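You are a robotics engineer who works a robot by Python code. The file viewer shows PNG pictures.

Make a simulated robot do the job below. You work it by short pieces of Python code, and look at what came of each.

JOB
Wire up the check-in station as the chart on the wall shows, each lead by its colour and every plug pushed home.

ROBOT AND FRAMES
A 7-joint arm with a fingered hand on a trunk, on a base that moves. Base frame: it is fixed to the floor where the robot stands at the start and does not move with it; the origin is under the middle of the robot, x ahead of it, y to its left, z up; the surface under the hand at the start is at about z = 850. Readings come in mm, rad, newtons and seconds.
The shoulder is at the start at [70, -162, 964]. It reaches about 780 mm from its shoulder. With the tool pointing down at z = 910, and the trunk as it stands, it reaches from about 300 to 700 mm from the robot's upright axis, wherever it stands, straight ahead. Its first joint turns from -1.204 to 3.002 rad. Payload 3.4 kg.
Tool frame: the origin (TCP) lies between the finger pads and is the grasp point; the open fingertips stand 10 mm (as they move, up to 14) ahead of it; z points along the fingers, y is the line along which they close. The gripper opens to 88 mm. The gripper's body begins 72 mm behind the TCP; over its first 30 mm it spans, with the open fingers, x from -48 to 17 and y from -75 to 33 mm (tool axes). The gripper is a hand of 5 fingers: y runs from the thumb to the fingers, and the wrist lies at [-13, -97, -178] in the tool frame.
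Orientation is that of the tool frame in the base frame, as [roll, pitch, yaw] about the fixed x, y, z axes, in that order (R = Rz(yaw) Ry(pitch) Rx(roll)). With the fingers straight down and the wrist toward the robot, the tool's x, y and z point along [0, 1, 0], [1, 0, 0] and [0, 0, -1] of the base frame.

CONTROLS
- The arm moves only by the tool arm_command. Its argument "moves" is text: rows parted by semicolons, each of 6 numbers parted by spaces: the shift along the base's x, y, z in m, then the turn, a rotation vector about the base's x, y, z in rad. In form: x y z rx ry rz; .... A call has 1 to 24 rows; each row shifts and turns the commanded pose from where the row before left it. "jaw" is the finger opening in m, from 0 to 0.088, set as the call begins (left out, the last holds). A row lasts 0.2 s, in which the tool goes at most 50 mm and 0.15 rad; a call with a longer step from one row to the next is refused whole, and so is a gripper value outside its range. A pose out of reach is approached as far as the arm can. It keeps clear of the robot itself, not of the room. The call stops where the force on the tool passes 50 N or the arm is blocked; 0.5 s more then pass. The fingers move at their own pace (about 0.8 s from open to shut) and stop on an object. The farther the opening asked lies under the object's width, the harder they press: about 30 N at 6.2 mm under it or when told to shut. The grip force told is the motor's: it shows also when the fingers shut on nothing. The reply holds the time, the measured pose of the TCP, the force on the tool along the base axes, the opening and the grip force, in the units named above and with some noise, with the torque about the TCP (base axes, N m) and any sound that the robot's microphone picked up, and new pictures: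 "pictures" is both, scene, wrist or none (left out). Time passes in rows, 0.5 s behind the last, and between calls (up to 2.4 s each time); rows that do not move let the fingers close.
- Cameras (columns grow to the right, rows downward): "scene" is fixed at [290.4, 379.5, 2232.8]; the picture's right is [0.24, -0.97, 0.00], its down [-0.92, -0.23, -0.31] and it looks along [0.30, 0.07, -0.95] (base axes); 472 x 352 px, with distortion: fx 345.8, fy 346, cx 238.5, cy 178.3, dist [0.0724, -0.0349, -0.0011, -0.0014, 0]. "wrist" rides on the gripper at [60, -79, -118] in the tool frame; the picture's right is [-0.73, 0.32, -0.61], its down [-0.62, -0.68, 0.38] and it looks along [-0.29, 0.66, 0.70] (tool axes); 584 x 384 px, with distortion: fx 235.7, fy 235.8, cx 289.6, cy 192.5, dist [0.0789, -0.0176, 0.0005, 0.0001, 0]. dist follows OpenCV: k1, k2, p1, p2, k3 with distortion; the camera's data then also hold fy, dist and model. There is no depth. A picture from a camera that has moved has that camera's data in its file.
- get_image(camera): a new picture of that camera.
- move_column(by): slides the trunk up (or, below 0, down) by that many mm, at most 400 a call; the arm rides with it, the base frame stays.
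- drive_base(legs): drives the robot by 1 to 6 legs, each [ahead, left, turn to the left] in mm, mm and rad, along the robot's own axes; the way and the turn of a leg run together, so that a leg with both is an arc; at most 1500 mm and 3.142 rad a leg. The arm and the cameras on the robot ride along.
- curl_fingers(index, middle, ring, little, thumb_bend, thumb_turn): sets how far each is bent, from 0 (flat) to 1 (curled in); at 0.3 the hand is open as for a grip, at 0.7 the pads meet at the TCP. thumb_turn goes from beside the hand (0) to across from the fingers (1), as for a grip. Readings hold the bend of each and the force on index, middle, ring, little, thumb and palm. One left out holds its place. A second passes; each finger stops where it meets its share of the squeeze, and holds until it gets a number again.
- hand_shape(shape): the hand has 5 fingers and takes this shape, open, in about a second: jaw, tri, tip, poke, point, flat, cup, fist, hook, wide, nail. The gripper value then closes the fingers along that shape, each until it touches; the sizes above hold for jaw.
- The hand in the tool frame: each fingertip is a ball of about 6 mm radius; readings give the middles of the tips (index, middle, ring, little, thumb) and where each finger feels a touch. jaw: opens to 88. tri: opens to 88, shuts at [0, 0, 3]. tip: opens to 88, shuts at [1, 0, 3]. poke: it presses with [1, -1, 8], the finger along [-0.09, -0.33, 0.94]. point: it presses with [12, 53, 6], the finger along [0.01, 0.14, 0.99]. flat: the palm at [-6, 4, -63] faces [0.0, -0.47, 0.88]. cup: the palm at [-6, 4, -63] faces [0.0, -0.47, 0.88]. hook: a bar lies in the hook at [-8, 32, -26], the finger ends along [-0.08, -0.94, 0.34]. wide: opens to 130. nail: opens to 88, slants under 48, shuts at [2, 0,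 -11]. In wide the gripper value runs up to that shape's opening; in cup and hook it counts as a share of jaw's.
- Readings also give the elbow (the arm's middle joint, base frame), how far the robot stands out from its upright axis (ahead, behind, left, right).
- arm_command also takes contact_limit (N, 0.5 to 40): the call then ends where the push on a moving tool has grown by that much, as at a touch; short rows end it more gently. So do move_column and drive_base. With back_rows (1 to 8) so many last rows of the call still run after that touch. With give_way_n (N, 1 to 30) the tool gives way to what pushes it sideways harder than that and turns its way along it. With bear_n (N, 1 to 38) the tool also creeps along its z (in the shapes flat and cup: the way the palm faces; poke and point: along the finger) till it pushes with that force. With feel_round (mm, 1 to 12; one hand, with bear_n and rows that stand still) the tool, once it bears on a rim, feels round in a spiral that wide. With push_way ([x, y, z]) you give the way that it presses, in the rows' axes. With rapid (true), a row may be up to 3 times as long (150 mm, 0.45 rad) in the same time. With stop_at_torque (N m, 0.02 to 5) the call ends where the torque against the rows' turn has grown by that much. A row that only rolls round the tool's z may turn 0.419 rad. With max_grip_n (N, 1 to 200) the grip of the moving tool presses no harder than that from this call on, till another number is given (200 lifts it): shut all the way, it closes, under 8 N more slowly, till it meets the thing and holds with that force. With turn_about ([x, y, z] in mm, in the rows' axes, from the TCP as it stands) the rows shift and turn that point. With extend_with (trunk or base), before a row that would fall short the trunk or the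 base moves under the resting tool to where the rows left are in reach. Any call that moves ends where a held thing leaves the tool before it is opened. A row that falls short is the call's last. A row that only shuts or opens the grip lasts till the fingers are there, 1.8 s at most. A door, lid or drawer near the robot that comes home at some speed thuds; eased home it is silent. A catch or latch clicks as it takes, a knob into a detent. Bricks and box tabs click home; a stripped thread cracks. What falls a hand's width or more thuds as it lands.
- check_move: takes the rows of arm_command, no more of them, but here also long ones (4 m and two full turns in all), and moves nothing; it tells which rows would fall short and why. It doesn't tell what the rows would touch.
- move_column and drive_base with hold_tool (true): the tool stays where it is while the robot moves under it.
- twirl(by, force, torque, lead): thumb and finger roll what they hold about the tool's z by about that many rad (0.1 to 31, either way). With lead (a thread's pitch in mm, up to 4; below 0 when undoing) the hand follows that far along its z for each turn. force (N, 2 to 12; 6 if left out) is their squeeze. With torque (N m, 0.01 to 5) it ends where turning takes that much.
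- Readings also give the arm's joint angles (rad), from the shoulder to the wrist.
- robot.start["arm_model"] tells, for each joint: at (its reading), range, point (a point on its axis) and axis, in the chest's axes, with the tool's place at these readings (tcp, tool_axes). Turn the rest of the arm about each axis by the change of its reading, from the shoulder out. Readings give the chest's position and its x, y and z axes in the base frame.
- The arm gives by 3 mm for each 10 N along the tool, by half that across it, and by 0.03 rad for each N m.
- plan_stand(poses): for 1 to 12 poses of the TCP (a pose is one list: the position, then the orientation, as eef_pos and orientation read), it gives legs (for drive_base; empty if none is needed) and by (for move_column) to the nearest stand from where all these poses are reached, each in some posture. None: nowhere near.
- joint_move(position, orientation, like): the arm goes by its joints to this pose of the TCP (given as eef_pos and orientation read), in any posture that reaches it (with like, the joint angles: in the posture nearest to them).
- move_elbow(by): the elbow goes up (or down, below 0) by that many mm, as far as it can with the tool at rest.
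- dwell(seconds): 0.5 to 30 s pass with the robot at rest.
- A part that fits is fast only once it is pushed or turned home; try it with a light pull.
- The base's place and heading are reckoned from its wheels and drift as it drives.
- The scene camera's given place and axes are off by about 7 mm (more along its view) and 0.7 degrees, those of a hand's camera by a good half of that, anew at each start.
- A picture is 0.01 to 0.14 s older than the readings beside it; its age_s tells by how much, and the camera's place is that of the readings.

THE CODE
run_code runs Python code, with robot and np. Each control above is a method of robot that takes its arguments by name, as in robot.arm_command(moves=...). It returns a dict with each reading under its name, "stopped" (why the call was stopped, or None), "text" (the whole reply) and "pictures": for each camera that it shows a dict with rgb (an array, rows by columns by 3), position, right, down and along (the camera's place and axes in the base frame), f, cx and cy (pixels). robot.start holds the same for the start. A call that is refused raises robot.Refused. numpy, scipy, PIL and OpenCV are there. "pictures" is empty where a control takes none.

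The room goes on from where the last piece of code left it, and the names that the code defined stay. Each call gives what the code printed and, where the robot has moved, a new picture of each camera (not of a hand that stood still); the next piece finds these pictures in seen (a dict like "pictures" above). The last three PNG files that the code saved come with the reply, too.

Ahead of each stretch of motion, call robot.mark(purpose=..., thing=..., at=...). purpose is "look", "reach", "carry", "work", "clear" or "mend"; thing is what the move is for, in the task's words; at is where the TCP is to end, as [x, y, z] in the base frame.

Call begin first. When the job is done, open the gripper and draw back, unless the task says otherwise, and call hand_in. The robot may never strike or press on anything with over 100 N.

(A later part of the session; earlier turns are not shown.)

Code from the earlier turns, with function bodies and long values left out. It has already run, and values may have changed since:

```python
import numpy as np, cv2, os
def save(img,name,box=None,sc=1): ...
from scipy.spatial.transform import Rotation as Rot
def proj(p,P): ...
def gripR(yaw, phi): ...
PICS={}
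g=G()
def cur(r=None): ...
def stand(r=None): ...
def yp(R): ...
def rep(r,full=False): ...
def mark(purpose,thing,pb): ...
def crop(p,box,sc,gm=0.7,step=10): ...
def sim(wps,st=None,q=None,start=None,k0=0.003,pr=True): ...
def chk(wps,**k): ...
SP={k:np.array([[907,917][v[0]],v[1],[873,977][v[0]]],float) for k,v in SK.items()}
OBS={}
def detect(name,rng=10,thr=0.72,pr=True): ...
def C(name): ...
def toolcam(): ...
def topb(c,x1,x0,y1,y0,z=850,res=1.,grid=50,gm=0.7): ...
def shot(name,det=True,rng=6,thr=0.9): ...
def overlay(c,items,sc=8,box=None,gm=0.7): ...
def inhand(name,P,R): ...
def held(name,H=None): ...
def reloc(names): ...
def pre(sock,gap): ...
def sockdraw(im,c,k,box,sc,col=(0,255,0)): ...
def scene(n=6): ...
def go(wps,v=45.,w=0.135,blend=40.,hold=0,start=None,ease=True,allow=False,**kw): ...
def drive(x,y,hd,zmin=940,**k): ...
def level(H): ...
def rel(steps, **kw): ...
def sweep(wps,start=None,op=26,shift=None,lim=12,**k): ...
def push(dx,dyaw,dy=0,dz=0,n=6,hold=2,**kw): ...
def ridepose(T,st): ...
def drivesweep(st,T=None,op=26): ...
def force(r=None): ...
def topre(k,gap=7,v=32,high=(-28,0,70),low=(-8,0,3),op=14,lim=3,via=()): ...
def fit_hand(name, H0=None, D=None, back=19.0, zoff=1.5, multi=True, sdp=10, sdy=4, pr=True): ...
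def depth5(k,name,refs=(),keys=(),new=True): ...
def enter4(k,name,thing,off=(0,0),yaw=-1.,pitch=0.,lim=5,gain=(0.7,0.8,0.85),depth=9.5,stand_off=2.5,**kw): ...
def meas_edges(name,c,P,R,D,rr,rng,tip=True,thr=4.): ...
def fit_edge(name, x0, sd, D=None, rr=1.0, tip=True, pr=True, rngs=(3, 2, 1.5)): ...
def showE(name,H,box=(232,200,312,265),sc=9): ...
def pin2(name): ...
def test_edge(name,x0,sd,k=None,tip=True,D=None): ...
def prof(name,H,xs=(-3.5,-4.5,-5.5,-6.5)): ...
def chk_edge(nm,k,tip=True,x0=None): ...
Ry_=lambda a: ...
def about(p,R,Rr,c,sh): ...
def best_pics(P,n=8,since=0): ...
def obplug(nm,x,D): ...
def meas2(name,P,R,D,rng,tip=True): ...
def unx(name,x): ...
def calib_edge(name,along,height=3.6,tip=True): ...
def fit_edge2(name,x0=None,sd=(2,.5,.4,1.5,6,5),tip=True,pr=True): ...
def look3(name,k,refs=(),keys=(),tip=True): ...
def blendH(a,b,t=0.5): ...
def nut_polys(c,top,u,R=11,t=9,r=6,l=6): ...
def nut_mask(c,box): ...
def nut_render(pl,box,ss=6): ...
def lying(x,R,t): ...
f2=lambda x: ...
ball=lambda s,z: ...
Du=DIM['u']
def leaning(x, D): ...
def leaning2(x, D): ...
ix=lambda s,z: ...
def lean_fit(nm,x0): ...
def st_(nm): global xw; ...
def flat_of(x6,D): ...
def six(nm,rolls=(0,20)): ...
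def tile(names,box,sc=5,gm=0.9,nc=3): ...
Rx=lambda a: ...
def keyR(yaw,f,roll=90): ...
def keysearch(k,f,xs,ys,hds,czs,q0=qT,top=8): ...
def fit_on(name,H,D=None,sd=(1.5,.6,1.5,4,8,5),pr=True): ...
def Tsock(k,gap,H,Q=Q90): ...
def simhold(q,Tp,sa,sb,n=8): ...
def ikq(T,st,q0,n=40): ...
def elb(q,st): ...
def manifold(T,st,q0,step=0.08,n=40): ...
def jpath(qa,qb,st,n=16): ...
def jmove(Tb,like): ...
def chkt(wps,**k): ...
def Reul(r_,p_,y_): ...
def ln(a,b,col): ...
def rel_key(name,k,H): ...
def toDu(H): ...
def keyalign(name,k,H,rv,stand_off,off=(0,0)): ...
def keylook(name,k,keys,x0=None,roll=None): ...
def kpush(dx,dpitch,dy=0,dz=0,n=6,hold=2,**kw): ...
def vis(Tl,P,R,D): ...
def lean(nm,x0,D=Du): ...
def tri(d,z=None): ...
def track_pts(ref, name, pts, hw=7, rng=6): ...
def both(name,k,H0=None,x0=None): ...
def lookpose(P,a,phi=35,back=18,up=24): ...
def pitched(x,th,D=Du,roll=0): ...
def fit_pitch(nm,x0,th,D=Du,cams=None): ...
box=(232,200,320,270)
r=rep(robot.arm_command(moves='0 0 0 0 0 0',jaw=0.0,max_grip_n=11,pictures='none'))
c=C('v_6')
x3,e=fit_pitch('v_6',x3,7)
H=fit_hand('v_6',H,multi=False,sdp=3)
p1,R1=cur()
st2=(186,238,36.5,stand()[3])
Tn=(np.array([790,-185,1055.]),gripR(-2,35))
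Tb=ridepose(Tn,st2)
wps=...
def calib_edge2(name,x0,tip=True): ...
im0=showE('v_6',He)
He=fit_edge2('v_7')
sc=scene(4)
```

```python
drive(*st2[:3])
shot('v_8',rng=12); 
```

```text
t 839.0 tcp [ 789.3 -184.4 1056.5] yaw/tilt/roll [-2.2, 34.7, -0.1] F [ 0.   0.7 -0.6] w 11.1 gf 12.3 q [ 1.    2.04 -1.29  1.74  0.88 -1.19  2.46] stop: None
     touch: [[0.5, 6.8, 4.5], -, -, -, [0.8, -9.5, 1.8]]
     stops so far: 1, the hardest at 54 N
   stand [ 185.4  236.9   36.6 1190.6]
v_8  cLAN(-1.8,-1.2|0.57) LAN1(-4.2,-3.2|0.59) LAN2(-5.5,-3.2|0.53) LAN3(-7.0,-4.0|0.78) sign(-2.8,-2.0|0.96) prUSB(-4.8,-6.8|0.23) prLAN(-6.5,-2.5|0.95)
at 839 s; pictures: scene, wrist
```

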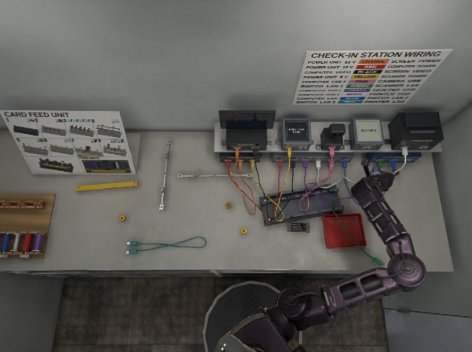

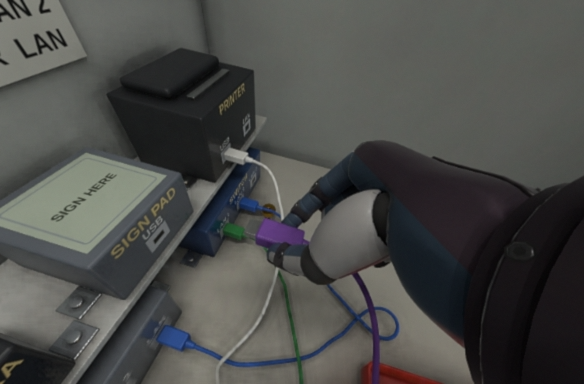

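```python
print(OBS['v_8'].keys(), np.degrees(g.dth), g.off)
reloc(['v_8']); detect('v_8',6,0.75); print(stand())
Ha=fit_hand('v_8',g.H0,multi=False); He=fit_edge2('v_8'); g.H=level(blendH(Ha,He))
Tp=pre('sign',7); print(Tp[0].round(1),yp(Tp[1]),cur()[0].round(1))
c=C('v_8'); box=(120,190,220,280); im=crop(c,box,8); sockdraw(im,c,'sign',box,8); save(im,'a.png')
sc=scene(4); save(topb(sc,960,560,400,-300,res=0.6,z=900),'b.png')
```

```text
dict_keys(['sign', 'prLAN']) 2.6328812927300502 [15.85252801 -1.54212802  0.        ]
   odo 2.77 [17.1 -2.2  0. ] rms 0.28
v_8  cLAN(0.2,2.5|0.57) LAN1(-0.2,1.2|0.59) LAN2(-0.5,1.5|0.53) LAN3(-0.5,1.2|0.78) sign(0.0,0.5|0.97) prUSB(0.0,-3.8|0.23) prLAN(-0.2,0.8|0.94)
(np.float64(186.0761447514361), np.float64(236.62764021356492), np.float64(36.753173859354995), 1190.6)
   hand: pinch in plug [-17.1   0.2   2. ] rpy [ 0.   1.6 -0. ] line 2.4 rms 0.73
   edge2 v_8 35 [-16.7  -0.4   1.9  -1.   -7.7   2.9] +- [0.1 0.4 0.7 1.6 2.3 1.4] med 0.30 px
[ 886.3 -192.5  975.3] (np.float64(-1.4), np.float64(31.9), np.float64(-0.1)) [ 790.9 -183.2 1056.5]
at 842 s; pictures: a.png, b.png
```

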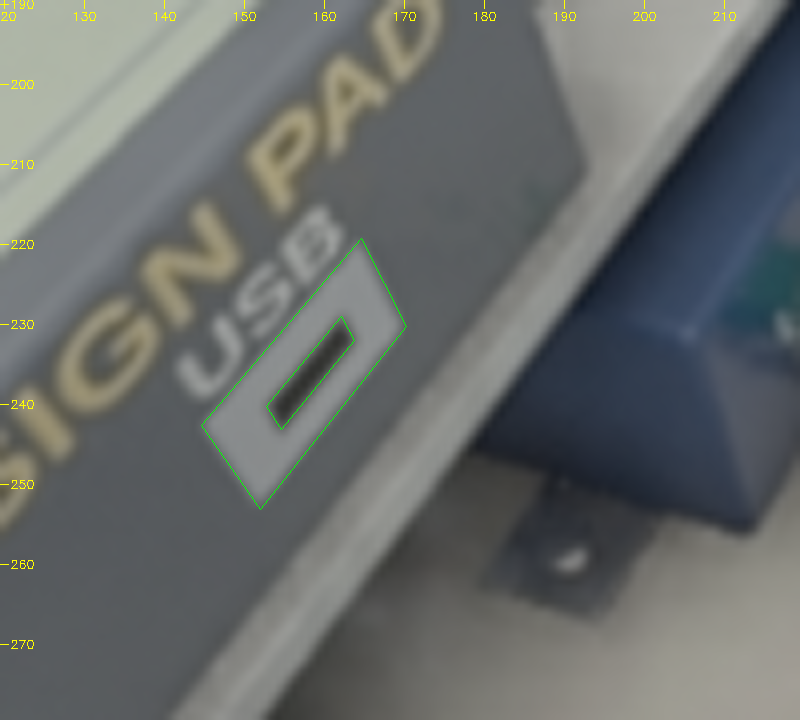

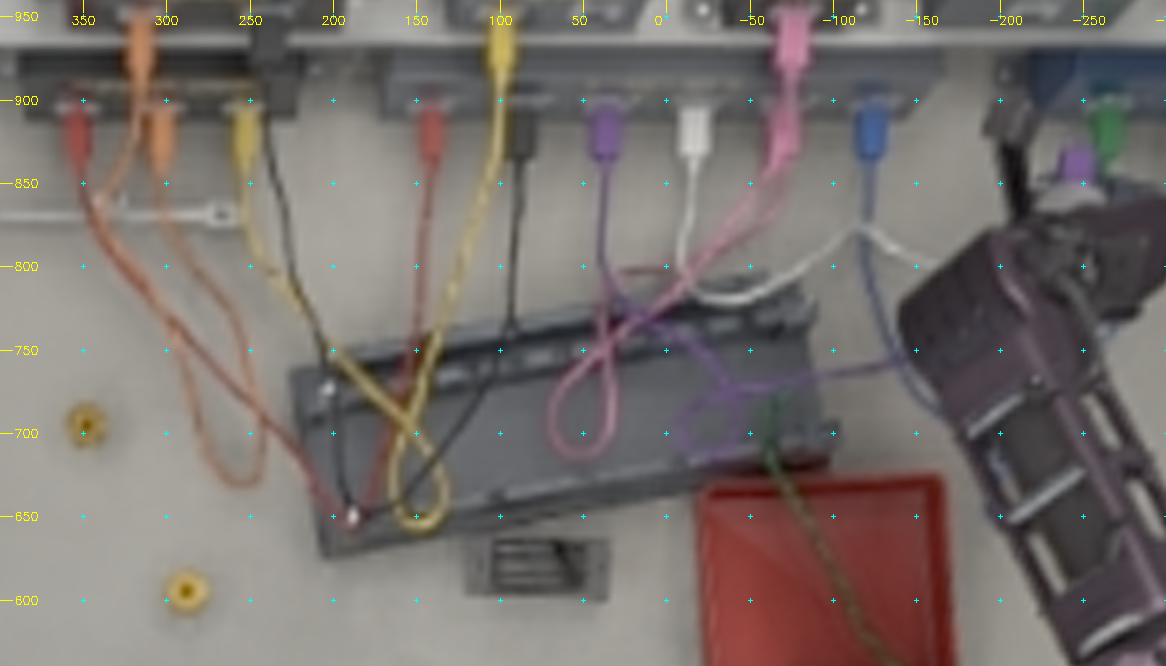

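```python
mark('carry','purple plug to SIGN PAD USB',Tp[0])
topre('sign',gap=7,high=(-45,0,38),low=(-10,0,3))
im=look3('v_9','sign',keys=('sign','prLAN')); print(OBS['v_9'].keys()); save(np.hstack([im,crop(C('v_9'),(225,195,320,265),9)]),'a.png')
```

```text
pre [ 886.3 -192.5  975.3] (np.float64(-1.4), np.float64(31.9), np.float64(-0.1))
   clearance: {'signp': (7, 16, [904.0, -192.0, 975.0])}
t 843.9 tcp [ 887.7 -191.   974.1] yaw/tilt/roll [-1.3, 31.8, 0.0] F [ 0.6  0.2 -0.6] w 9.9 gf 11.5 q [ 0.96  1.64 -1.31  1.15  0.87 -1.04  2.3 ] stop: None
     touch: [[4.3, 6.2, 3.5], -, -, -, [2.5, -9.7, 2.9]]
     joints allow a turn about the tool's z of: [0.698, -1.222]
     stops so far: 1, the hardest at 54 N
   hand: pinch in plug [-16.8   0.1   2.6] rpy [ -0.8 -11.1   4.8] line 5.1 rms 0.76
   edge2 v_9 28 [-17.3  -0.7   1.4  -1.7 -10.2   5.3] +- [0.1 0.3 0.4 1.5 1.6 1. ] med 0.11 px
   own socket px (array([-0.8, -0. ]), np.float64(0.78))
   area tip-sock [-3.6  2.9  1.7] normal 1.6 [-0.6 -8.   3.3]
   edge tip-sock [-3.4  4.   2.6] normal 2.1 [-1.4 -7.1  3.8]
   pinch-sock [-29.1   1.7   0.8] tcp fused-read [-0.3  0.1 -0.6]
dict_keys([])
at 844 s; pictures: scene, wrist, a.png
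```

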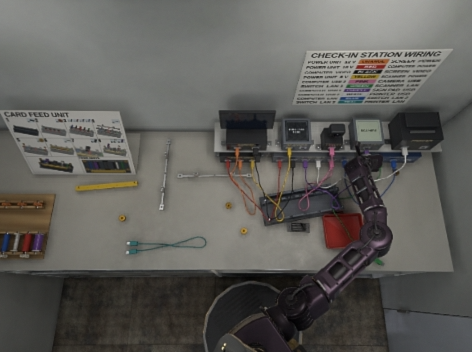

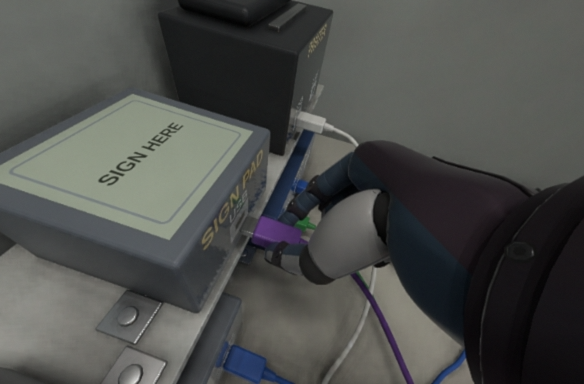

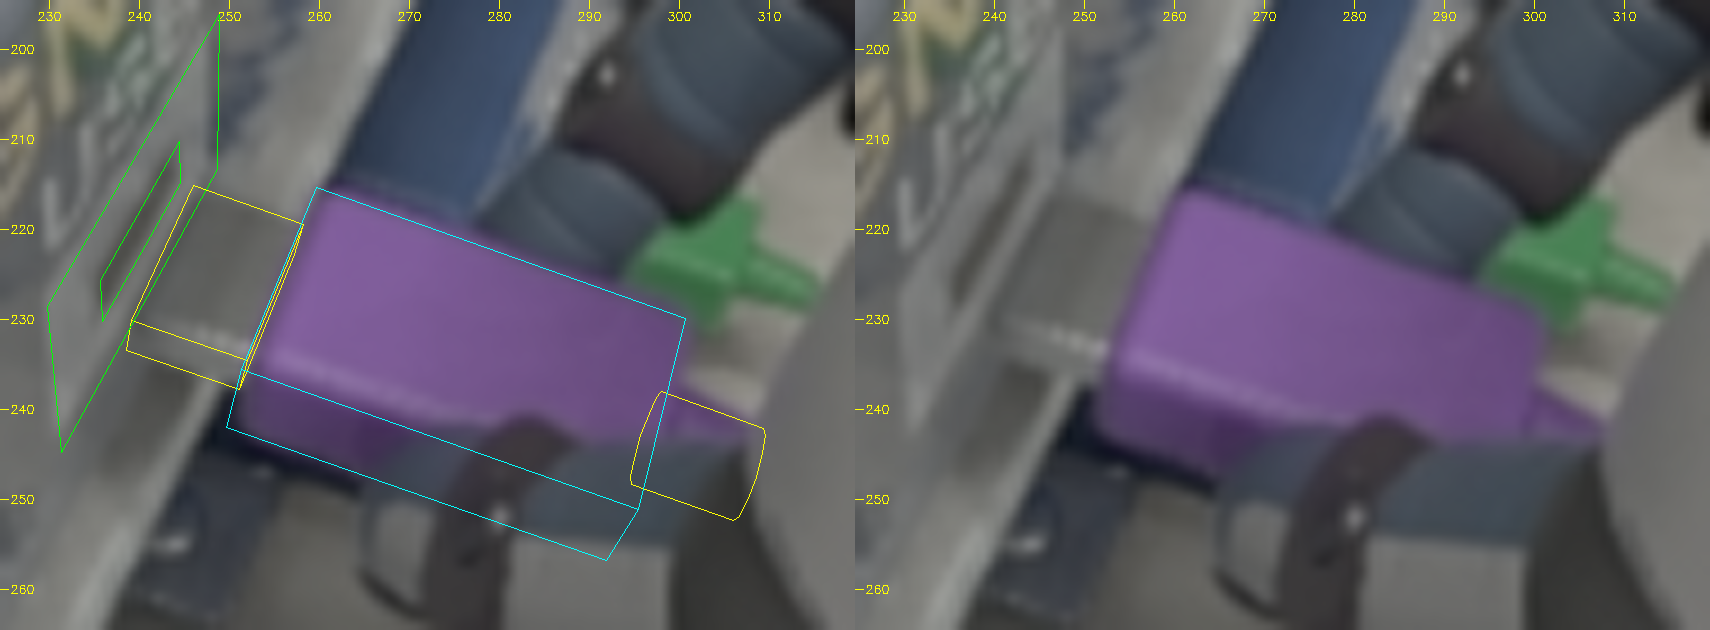

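```python
g.H=blendH(g.Ha,g.He,0.4)
enter4('sign','v_9','purple plug into SIGN PAD USB',off=(0.3,-0.1),yaw=-1,pitch=-2,lim=4.5,gain=(0,.8,.9),depth=-3.0,stand_off=3.0,pictures='none',jaw=0.0,max_grip_n=13.5)
im=look3('v_10','sign',keys=('sign','prLAN')); save(np.hstack([im,crop(C('v_10'),(225,195,320,265),9)]),'a.png')
```

```text
corr [ 3.5 -3.1 -2.2] [ 0.   4.5 -4.1]
t 844.8 tcp [ 887.4 -192.   975.3] yaw/tilt/roll [-5.5, 27.2, -0.1] F [ 0.7 -0.4  0.2] w 10.6 gf 13.2 q [ 1.    1.56 -1.25  1.04  0.89 -1.17  2.19] stop: None
     touch: [[2.1, 6.7, 2.8], -, -, -, [5.5, -10.0, 1.8]]
     joints allow a turn about the tool's z of: [0.524, -2.094]
     stops so far: 1, the hardest at 54 N
    [12.8, 0.1, 0.1, 0.0, 12.9, 0.0] [1.6, 9.3, 3.0] [6.4, -13.8, 2.1]
   hand: pinch in plug [-17.    0.7   3.4] rpy [  4.3 -10.8  -9.1] line -8.4 rms 0.78
   edge2 v_10 23 [-19.1  -0.2   1.5  -1.1  -4.5  -9.3] +- [0.6 0.3 0.4 1.6 3.4 2.1] med 0.11 px
   own socket px (array([ 0.6, -1.2]), np.float64(0.85))
   area tip-sock [-4.3 -6.6  1.1] normal -6.3 [  3.   -3.1 -14.4]
   edge tip-sock [-2.4 -6.6  0. ] normal -5.7 [ -2.5   3.2 -14.8]
   pinch-sock [-29.1   0.6   3.1] tcp fused-read [-0.3  0.  -0.4]
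at 845 s; pictures: scene, wrist, a.png
```

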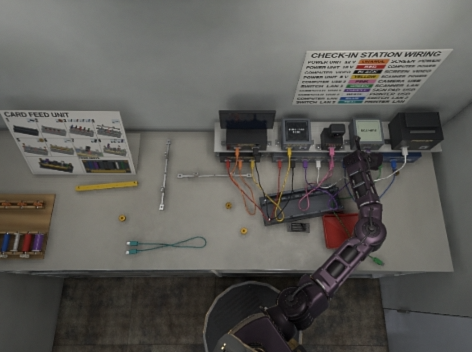

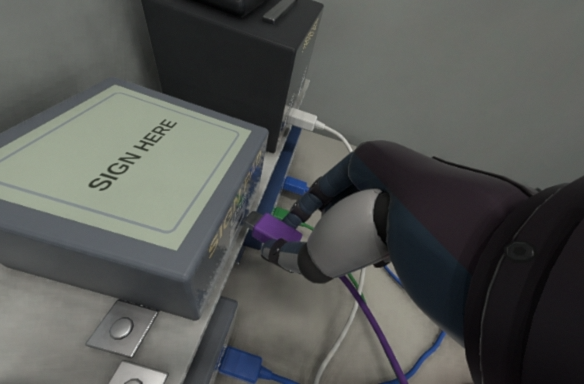

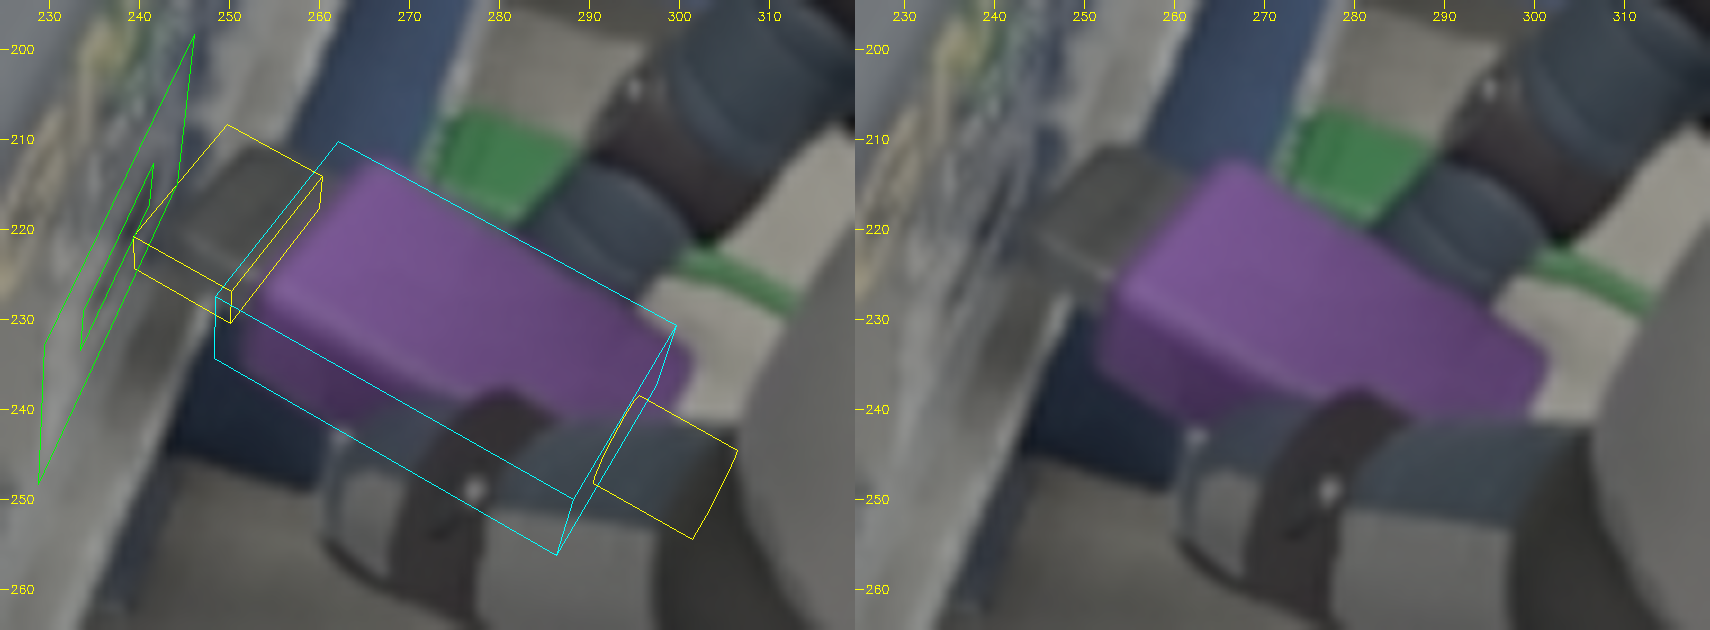

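```python
r=rep(robot.arm_command(moves='0 0 0 0 0 0',jaw=0.0,max_grip_n=10.5,pictures='none')); print('   ',r['finger forces'],r['fingertips'][0],r['fingertips'][4],r.get('finger bends') or r.keys())
g.H0=level(g.Ha); g.ex=np.array([-17,0,2,0,-10,-5.])
im=look3('v_11','sign',keys=('sign','prLAN')); save(np.hstack([im,crop(C('v_11'),(225,195,320,265),9)]),'a.png')
```

```text
t 845.7 tcp [ 887.4 -191.9  975.5] yaw/tilt/roll [-5.3, 27.3, -0.2] F [-1.  -0.  -0.2] w 10.4 gf 10.6 q [ 1.    1.56 -1.25  1.04  0.89 -1.17  2.19] stop: None
     mean force: [0.01, 0.16, -0.01]
     touch: [[2.4, 6.9, 3.5], -, -, -, [1.6, -10.0, 3.3]]
     joints allow a turn about the tool's z of: [0.524, -2.094]
     stops so far: 1, the hardest at 54 N
    [10.0, 0.0, 0.0, 0.0, 10.3, 0.1] [4.8, 9.7, 3.8] [0.9, -13.9, 3.2] dict_keys(['stopped', 'text', 'time_s', 'eef_pos', 'orientation', 'ft_force', 'mean force', 'moment', 'grip_width', 'gripper_force', 'shape', 'bend', 'finger forces', 'fingertips', 'touch', 'joint angles', 'elbow', "joints allow a turn about the tool's z of", 'trunk travel left (down, up)', 'robot x, y, heading', 'stands out', 'chest position', 'chest axes', 'stops so far', 'pictures'])
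   hand: pinch in plug [-16.6  -0.    2.2] rpy [-2.  -7.8  5.1] line 8.5 rms 0.78
   edge2 v_11 1 [-18.   -0.1   1.4  -1.5  -8.7  -3.5] +- [2.  0.5 0.4 1.5 5.1 3.4] med 0.04 px
   own socket px (array([ 0.5, -1. ]), np.float64(0.58))
   area tip-sock [-4.5  0.1 -0.3] normal 0.3 [-1.5 -0.1 -0.3]
   edge tip-sock [-3.4 -3.7  0.9] normal -3.7 [-2.1 -1.  -8.8]
   pinch-sock [-29.7   0.6   1.9] tcp fused-read [-0.3  0.  -0.4]
at 846 s; pictures: scene, wrist, a.png
```

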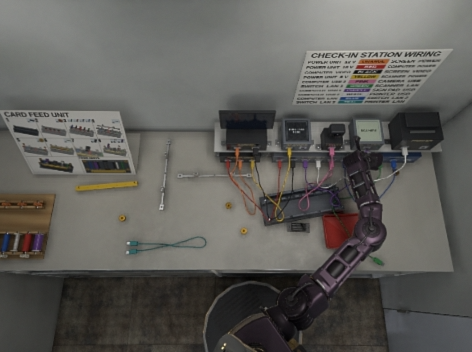

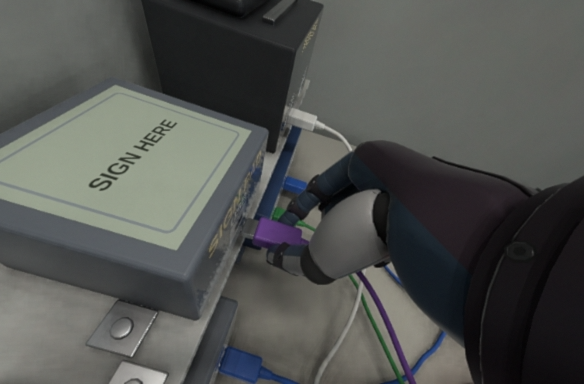

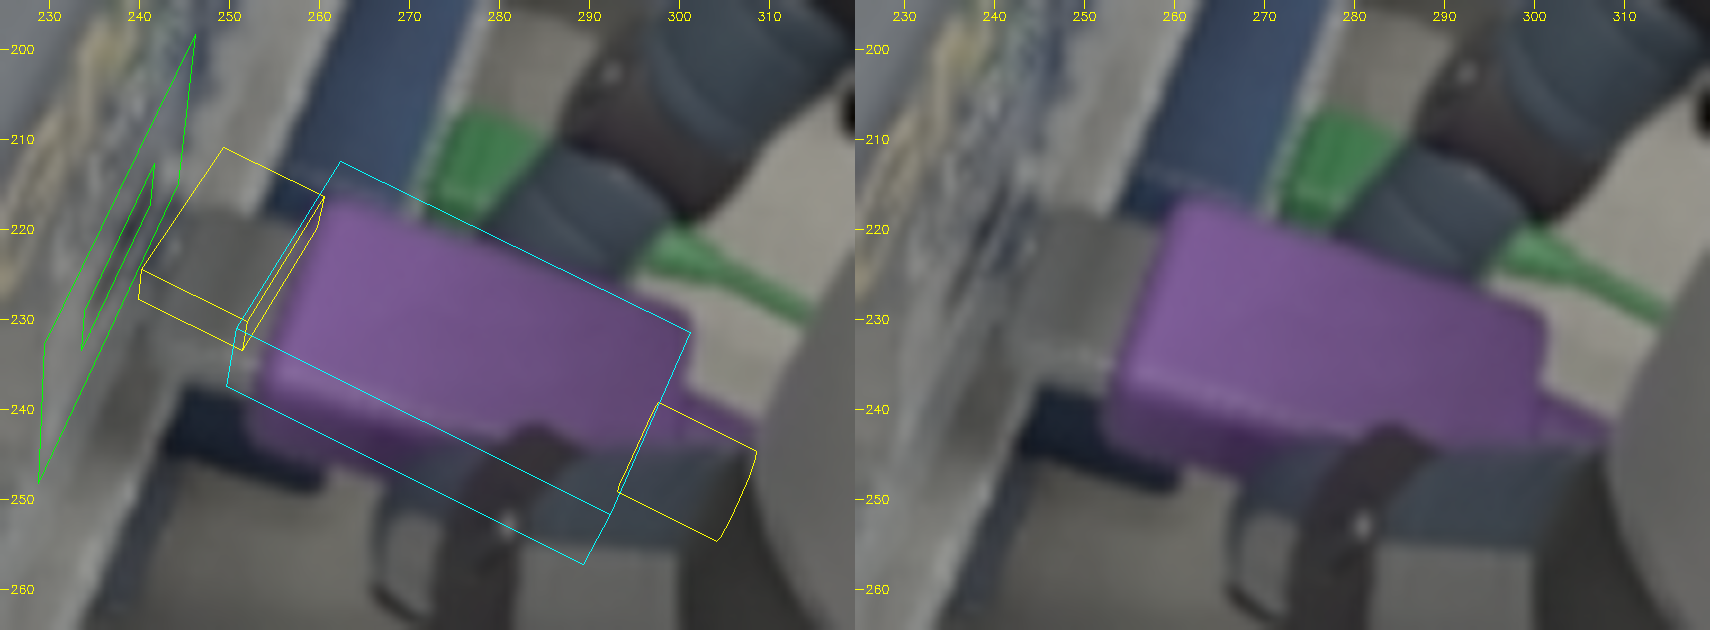

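```python
g.H0=level(g.Ha); g.ex=np.array([-17,0,1.6,-1,-8,5.]); ims=[]
for i in range(3):
    nm='v_12%d'%i; im=look3(nm,'sign',keys=('sign','prLAN')); ims.append(cv2.resize(im,None,fx=.66,fy=.66)); print(PICS[nm]['r']['fingertips'][0],PICS[nm]['r']['fingertips'][4],PICS[nm]['r']['time_s'])
save(np.hstack(ims),'a.png')
```

```text
hand: pinch in plug [-16.2  -0.4   2.4] rpy [ -0.1 -11.1   2.5] line 8.5 rms 0.79
   edge2 v_120 12 [-17.9  -0.4   1.3  -1.7 -13.1   7.5] +- [2.  0.3 0.4 1.5 4.9 3.4] med 0.18 px
   own socket px (array([-1.1, -1.1]), np.float64(0.7))
   area tip-sock [-3.8 -0.2  1.1] normal -0.7 [ 0.1 -3.5 -2.9]
   edge tip-sock [-2.2  1.9  3.1] normal 0.1 [-0.9 -5.4  2. ]
   pinch-sock [-28.7   0.9   1.9] tcp fused-read [ 0.7  0.4 -0.4]
[4.8, 9.7, 3.8] [0.9, -13.9, 3.2] 845.7
   hand: pinch in plug [-16.2  -0.5   2.2] rpy [  0.2 -11.1   2.6] line 8.5 rms 0.80
   edge2 v_121 12 [-18.   -0.4   1.4  -1.6 -15.9   8.7] +- [2.  0.4 0.4 1.5 4.3 3.1] med 0.18 px
   own socket px (array([-1.2, -1. ]), np.float64(0.7))
   area tip-sock [-3.8 -0.1  1.2] normal -0.7 [ 0.4 -3.5 -2.8]
   edge tip-sock [-2.2  2.5  4.4] normal -0.0 [-0.6 -8.3  3.1]
   pinch-sock [-28.7   0.9   1.9] tcp fused-read [ 0.7  0.4 -0.4]
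[4.8, 9.7, 3.8] [0.9, -13.9, 3.2] 845.7
   hand: pinch in plug [-16.2  -0.3   2.4] rpy [ -0.  -10.7   2.5] line 8.5 rms 0.80
   edge2 v_122 12 [-18.   -0.2   1.4  -1.6 -16.1  10.3] +- [2.  0.3 0.4 1.5 4.1 3. ] med 0.13 px
   own socket px (array([-1.1, -1.1]), np.float64(0.7))
   area tip-sock [-3.9 -0.3  0.8] normal -0.7 [ 0.2 -3.1 -2.9]
   edge tip-sock [-2.3  3.   4.5] normal 0.3 [-0.3 -8.5  4.7]
   pinch-sock [-28.7   0.9   1.9] tcp fused-read [ 0.7  0.4 -0.4]
[4.8, 9.7, 3.8] [0.9, -13.9, 3.2] 845.7
at 847 s; pictures: a.png
```

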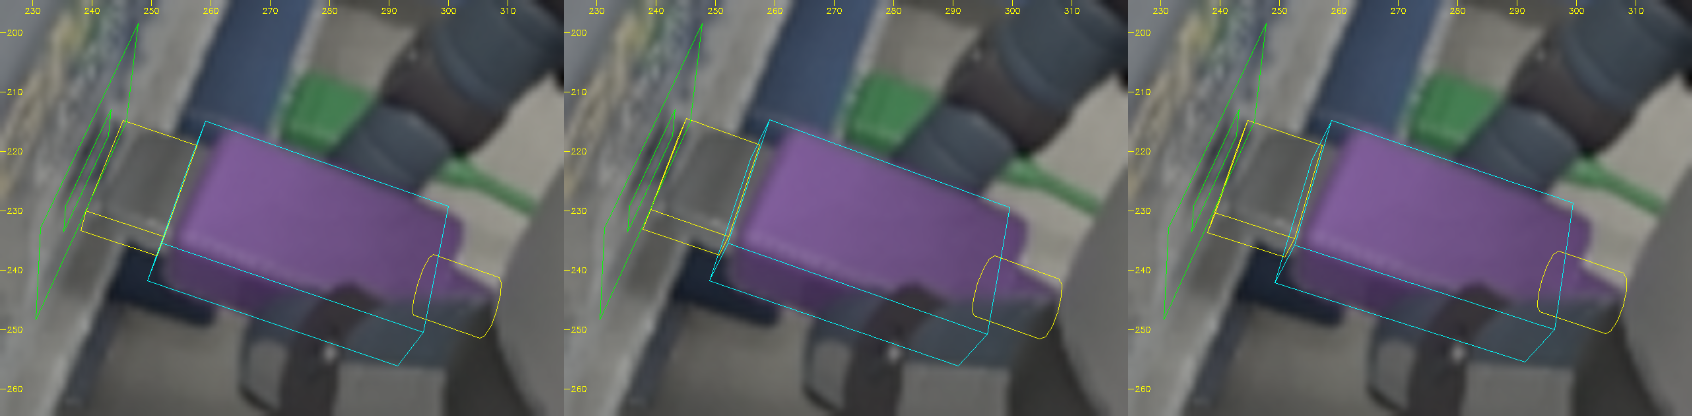

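```python
r=rep(robot.dwell(seconds=0.5)); print('   ',r['finger forces'],r['fingertips'][0],r['fingertips'][4])
g.H0=level(g.Ha); g.ex=np.array([-16.5,0,1.6,-1,-10,2.])
im=look3('v_13','sign',keys=('sign','prLAN')); save(np.hstack([im,overlay(C('v_13'),[held('v_13',g.Ha)+(Du,)],box=(225,195,320,265),sc=9)]),'a.png')
```

```text
t 847.1 tcp [ 887.5 -192.   975.5] yaw/tilt/roll [-5.5, 27.3, -0.1] F [-0.5 -0.7 -0.2] w 12.0 gf 10.8 q [ 1.    1.56 -1.25  1.04  0.89 -1.17  2.19] stop: None
     mean force: [0.24, -0.28, 0.18]
     touch: [[2.2, 6.4, 2.6], -, -, -, [1.4, -11.2, 2.2]]
     stops so far: 1, the hardest at 54 N
    [9.7, 0.1, 0.1, 0.0, 9.9, 0.1] [1.8, 8.3, 3.2] [1.5, -15.7, 2.3]
   hand: pinch in plug [-17.6   0.6   1.8] rpy [ 0.4 -9.7  2.4] line 1.8 rms 0.80
   edge2 v_13 24 [-18.3   0.3   1.2  -1.5 -12.6   5.2] +- [0.1 0.3 0.4 1.5 1.9 1.4] med 0.14 px
   own socket px (array([-1.2, -0.9]), np.float64(0.72))
   area tip-sock [-3.8 -0.1  1.1] normal -0.6 [ 0.6 -2.1 -3.1]
   edge tip-sock [-3.   1.5  3.1] normal -0.3 [-0.9 -4.9 -0.3]
   pinch-sock [-29.9   2.6   2. ] tcp fused-read [ 0.7  0.4 -0.4]
at 847 s; pictures: scene, wrist, a.png
```

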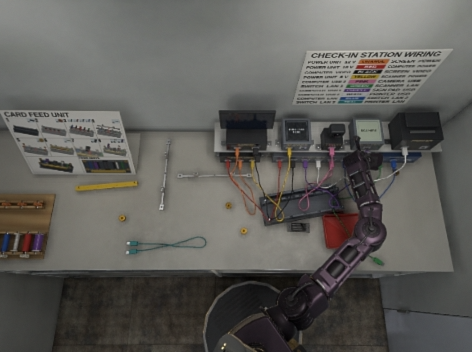

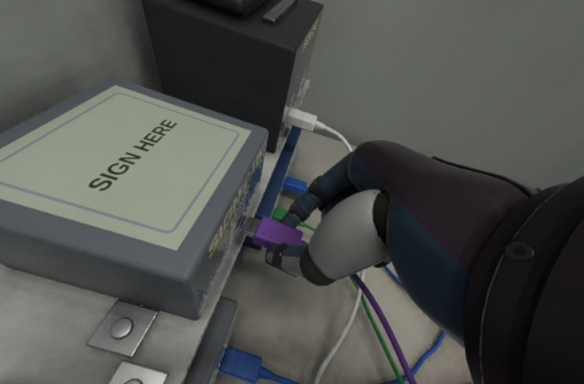

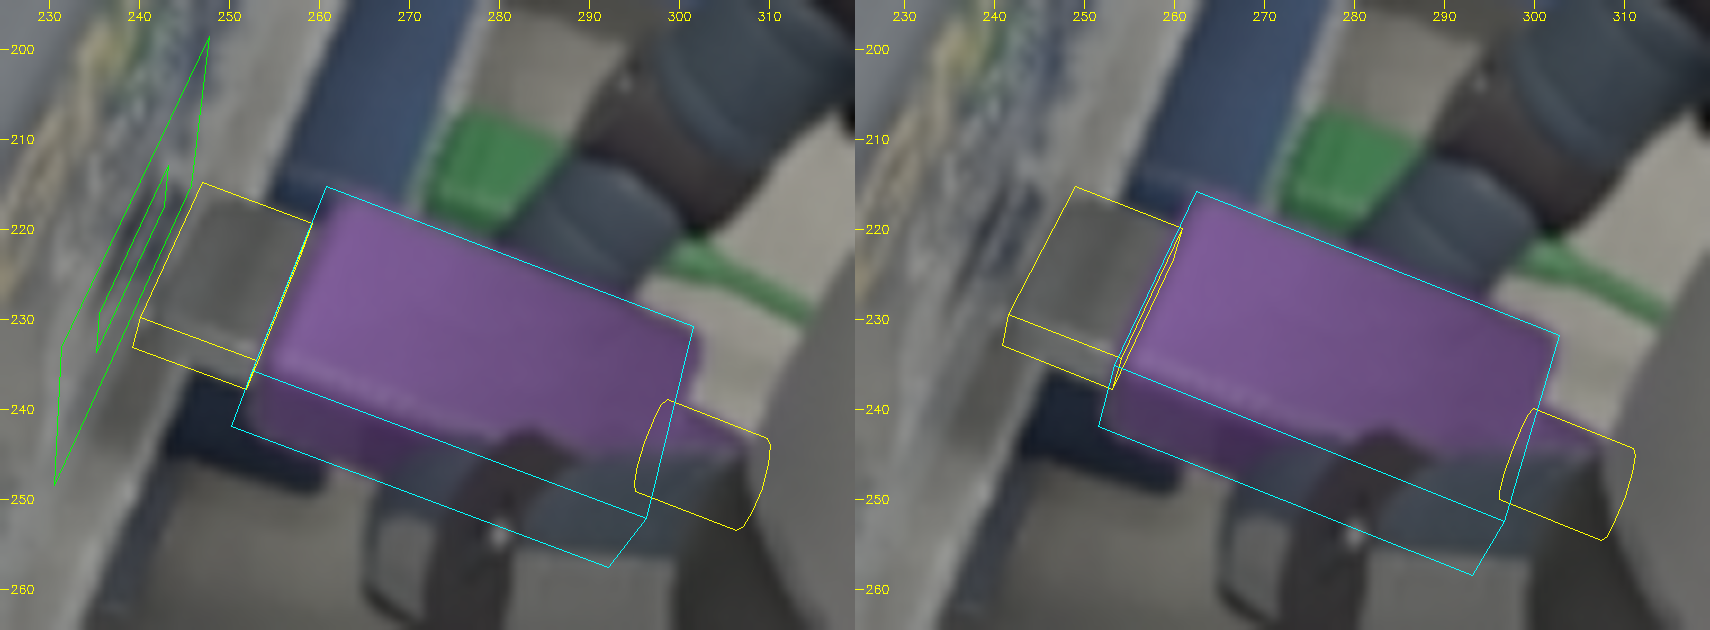

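```python
g.H=blendH(g.Ha,g.He,0.35)
enter4('sign','v_13','purple plug into SIGN PAD USB',off=(0.2,-0.1),yaw=-1.5,pitch=-2,lim=4.5,gain=(0,.7,.7),depth=7,stand_off=3.0,pictures='none')
im=depth5('sign','v_14'); save(np.hstack([im,crop(C('v_14'),(225,195,315,260),8)]),'a.png'); print(force(), g.snap)
```

```text
corr [ 3.6 -0.3 -1.9] [0. 0. 0.]
t 849.2 tcp [ 892.8 -193.4  972.4] yaw/tilt/roll [-5.5, 27.3, -0.2] F [-3.6  0.2  0.3] w 12.1 gf 10.6 q [ 1.    1.53 -1.24  0.99  0.88 -1.16  2.16] stop: stopped in row 8: the force on the tool changed by as much as was asked; the commanded pose now lies on the row's line, as far along as the tool got
     touch: [[1.7, 7.3, 2.3], -, -, -, [1.2, -9.7, 2.1]]
     joints allow a turn about the tool's z of: [0.524, -1.92]
     stops so far: 1, the hardest at 54 N
     stopped in row 8: the force on the tool changed by as much as was asked; the commanded pose now lies on the row's line, as far along as the tool got
    [10.3, 0.0, 0.1, 0.0, 9.9, 0.0] [1.3, 9.9, 2.6] [1.2, -14.4, 1.5]
   [0 refs] gap 9.0 depth -0.4 off [-0.  -1.4] tip [-0.4 -0.1 -1. ] rpy [-0.9 -2.2 -0.6] pinch [ 895.1 -191.3  971.1] tcp [ 892.9 -192.8  972.6]
[-3.62833257  0.21260944  0.3       ] False
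at 849 s; pictures: scene, wrist, a.png
```

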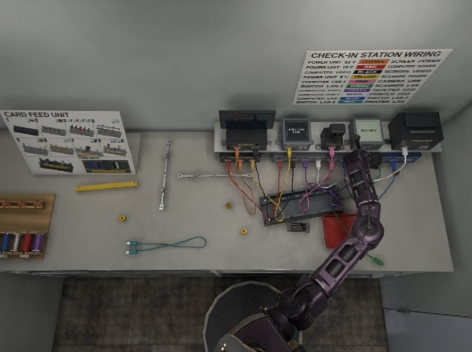

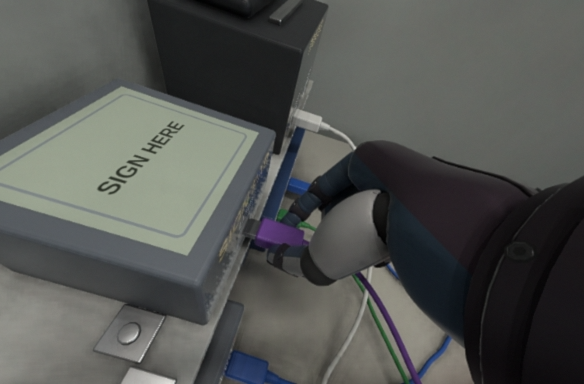

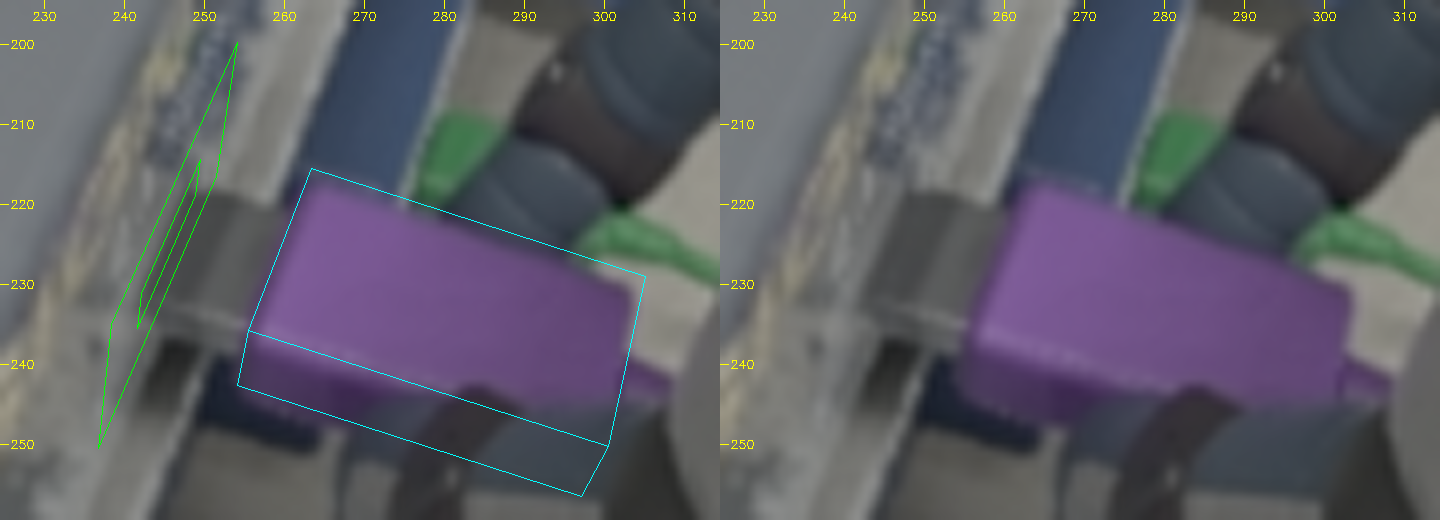

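```python
mark('mend','purple plug into SIGN PAD USB: too low, line up anew',cur()[0]+[-3,0,1])
rel([(-2,0,0.2),(-1.8,0,0.4)],pictures='none')
g.H0=level(g.Ha); g.ex=np.array([-17.5,0.3,1.5,-1,-10,3.])
im=look3('v_15','sign',keys=('sign','prLAN')); save(np.hstack([im,overlay(C('v_15'),[held('v_15',g.Ha)+(Du,)],box=(225,195,320,265),sc=9)]),'a.png')
```

```text
t 850.1 tcp [ 890.6 -192.3  971.5] yaw/tilt/roll [-5.4, 27.3, -0.2] F [-0.1 -0.2 -0.1] w 11.9 gf 10.0 q [ 1.    1.55 -1.25  1.02  0.89 -1.16  2.18] stop: None
     touch: [[1.9, 5.5, 2.8], -, -, -, [3.0, -11.1, 2.9]]
     joints allow a turn about the tool's z of: [0.524, -2.094]
     stops so far: 1, the hardest at 54 N
    [9.7, 0.0, 0.1, 0.1, 9.9, 0.0] [1.3, 9.9, 2.6] [3.0, -15.2, 1.8]
   hand: pinch in plug [-17.7   0.5   2.4] rpy [  0.9 -11.5   0.3] line -2.1 rms 0.77
   edge2 v_15 31 [-17.9  -0.2   1.4  -1.4 -16.7   4.8] +- [0.1 0.3 0.4 1.5 2.1 1.4] med 0.31 px
   own socket px (array([-0.2,  0.6]), np.float64(0.71))
   area tip-sock [-1.8 -1.2 -1. ] normal -0.5 [ 0.8 -3.8 -5.1]
   edge tip-sock [-1.7  1.4  2.5] normal -0.0 [-1.  -9.  -0.7]
   pinch-sock [-28.1   1.5  -0.3] tcp fused-read [-0.7  0.7  0.6]
at 850 s; pictures: scene, wrist, a.png
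```

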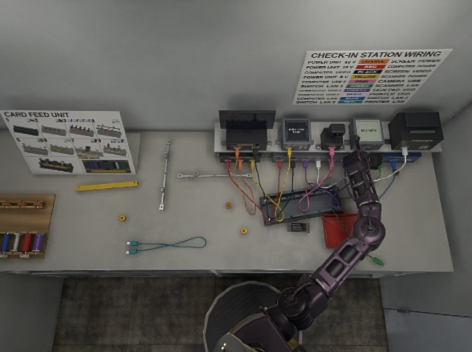

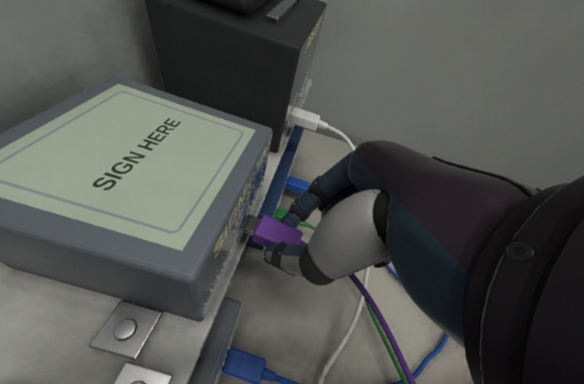

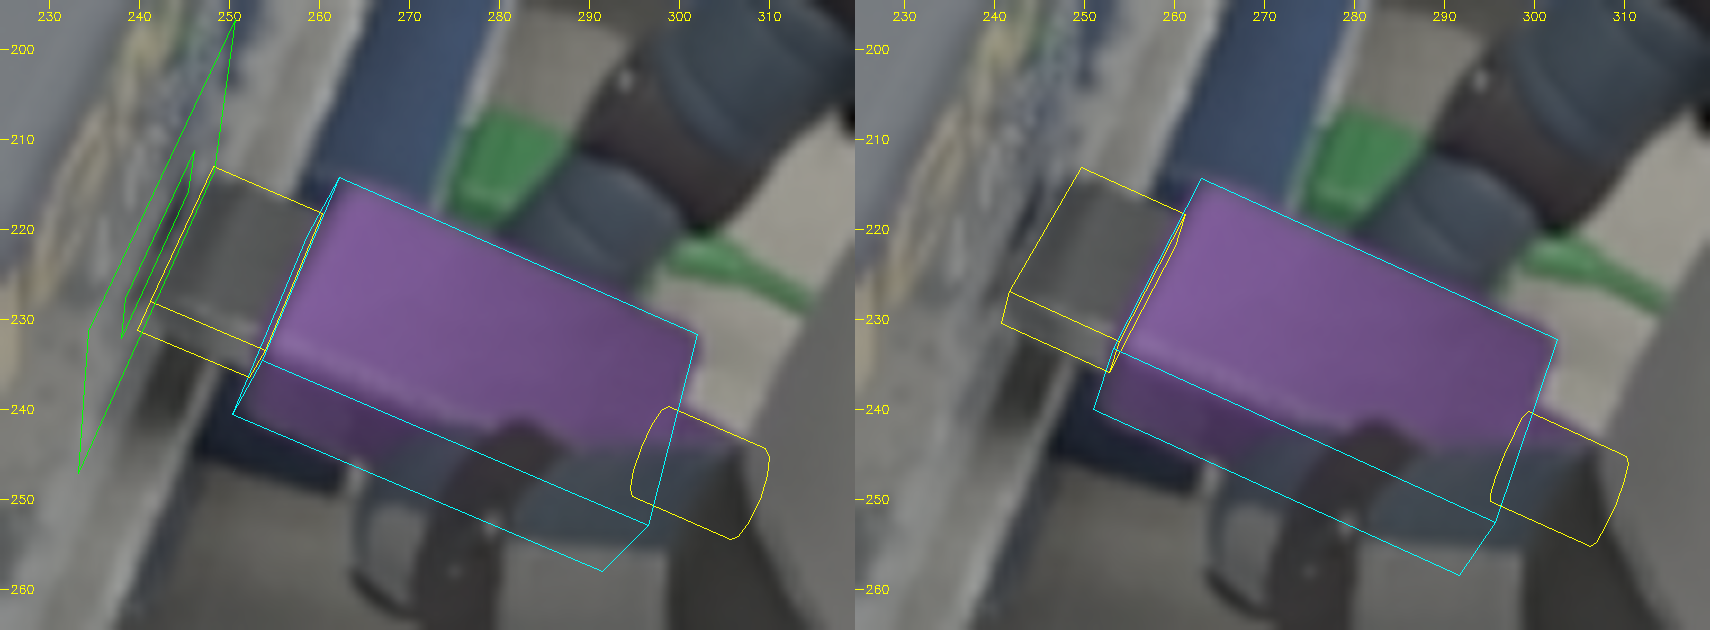

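```python
g.H=g.Ha
enter4('sign','v_15','purple plug into SIGN PAD USB',off=(0.2,0.1),yaw=-1.5,pitch=-3,lim=4.5,gain=(0,.7,.8),depth=7,stand_off=2.5,pictures='none')
im=depth5('sign','v_16'); save(np.hstack([im,crop(C('v_16'),(225,195,315,260),8)]),'a.png'); print(force(), g.snap)
```

```text
corr [1.8 1.4 1.1] [0.  0.  2.9]
t 852.3 tcp [ 895.9 -192.   974. ] yaw/tilt/roll [-2.6, 27.2, -0.0] F [-4.2  0.4 -0.3] w 11.8 gf 10.5 q [ 1.    1.54 -1.24  0.99  0.9  -1.12  2.12] stop: stopped in row 8: the force on the tool changed by as much as was asked; the commanded pose now lies on the row's line, as far along as the tool got
     touch: [[1.7, 6.5, 3.0], -, -, -, [2.2, -10.0, 2.1]]
     joints allow a turn about the tool's z of: [0.524, -1.92]
     stops so far: 1, the hardest at 54 N
     stopped in row 8: the force on the tool changed by as much as was asked; the commanded pose now lies on the row's line, as far along as the tool got
    [10.0, 0.1, 0.0, 0.0, 10.5, 0.0] [1.3, 9.9, 2.6] [1.6, -14.4, 2.1]
   [0 refs] gap 5.8 depth 2.8 off [0.3 0.2] tip [ 2.8 -0.   0.9] rpy [ 0.3 -4.6 -1.9] pinch [ 898.4 -189.9  972.6] tcp [ 895.7 -192.3  973.8]
[-4.19725456  0.42784831 -0.3       ] False
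at 852 s; pictures: scene, wrist, a.png
```

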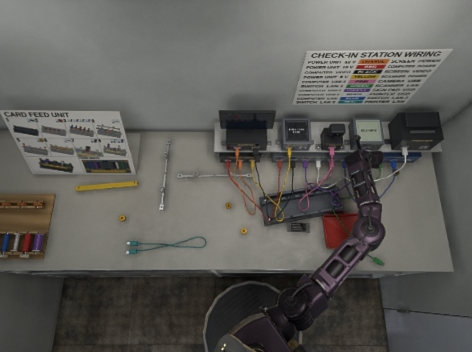

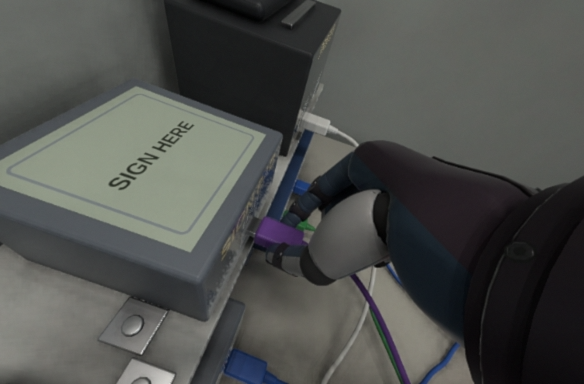

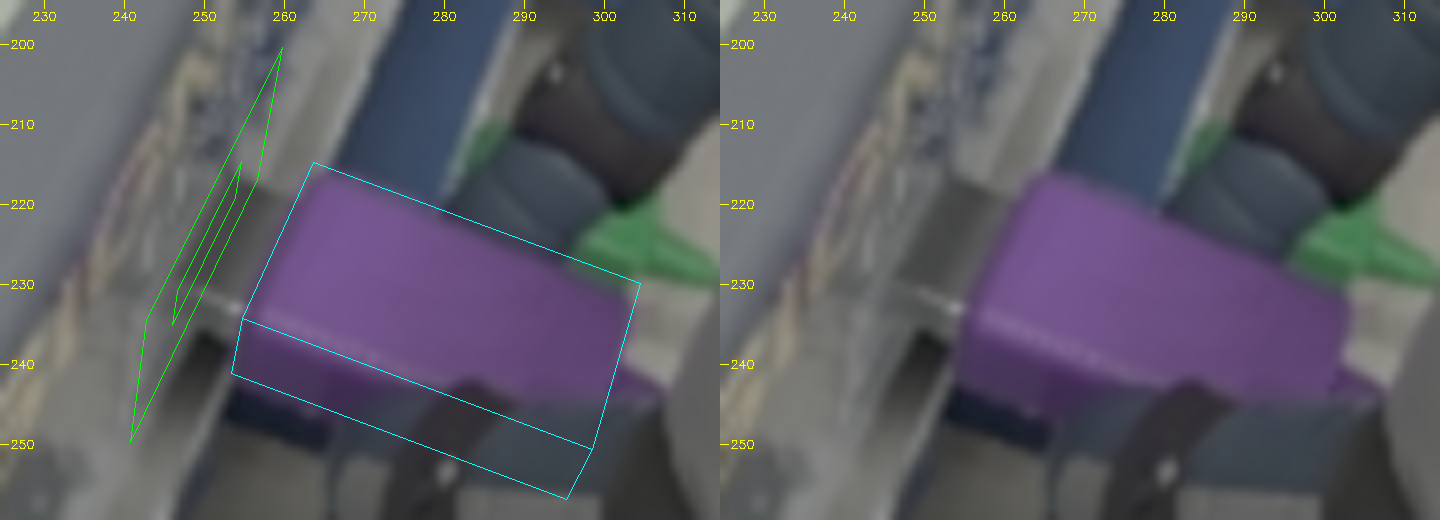

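```python
mark('work','purple plug: push home in SIGN PAD USB',cur()[0]+[7,0,0])
r=push(10.5,-2.0,dy=0.3,dz=0.0,n=7,hold=2,contact_limit=14,max_grip_n=13,jaw=0.0,pictures='none')
print('snap' in r['text'])
im=depth5('sign','v_17'); save(np.hstack([im,crop(C('v_17'),(225,195,315,260),8)]),'a.png'); print(force())
```

```text
t 854.4 tcp [ 903.8 -193.2  974.4] yaw/tilt/roll [-4.8, 27.2, -0.5] F [-7.9  1.6  0.6] w 11.4 gf 13.1 q [ 1.02  1.48 -1.22  0.89  0.87 -1.14  2.09] stop: None
     mean force: [-8.97, -1.31, 0.49]
     touch: [[0.2, 7.0, 3.0], -, -, -, [0.4, -10.2, 1.8]]
     joints allow a turn about the tool's z of: [0.349, -1.396]
     heard: snap
     stops so far: 1, the hardest at 54 N
    [11.9, 0.0, 0.0, 0.0, 13.8, 0.1] [0.8, 9.7, 3.4] [-1.3, -14.2, 2.1] M [0.022 0.006 0.04 ]
   pinch [ 905.  -191.1  971.8] line 1.1
True
   [0 refs] gap 0.8 depth 7.8 off [0.2 0.2] tip [7.8 0.  0.5] rpy [ 0.3 -2.4 -0.8] pinch [ 905.  -191.1  971.8] tcp [ 903.6 -192.5  974.4]
[-9.05312535  0.46682047  0.49      ]
at 854 s; pictures: scene, wrist, a.png
```

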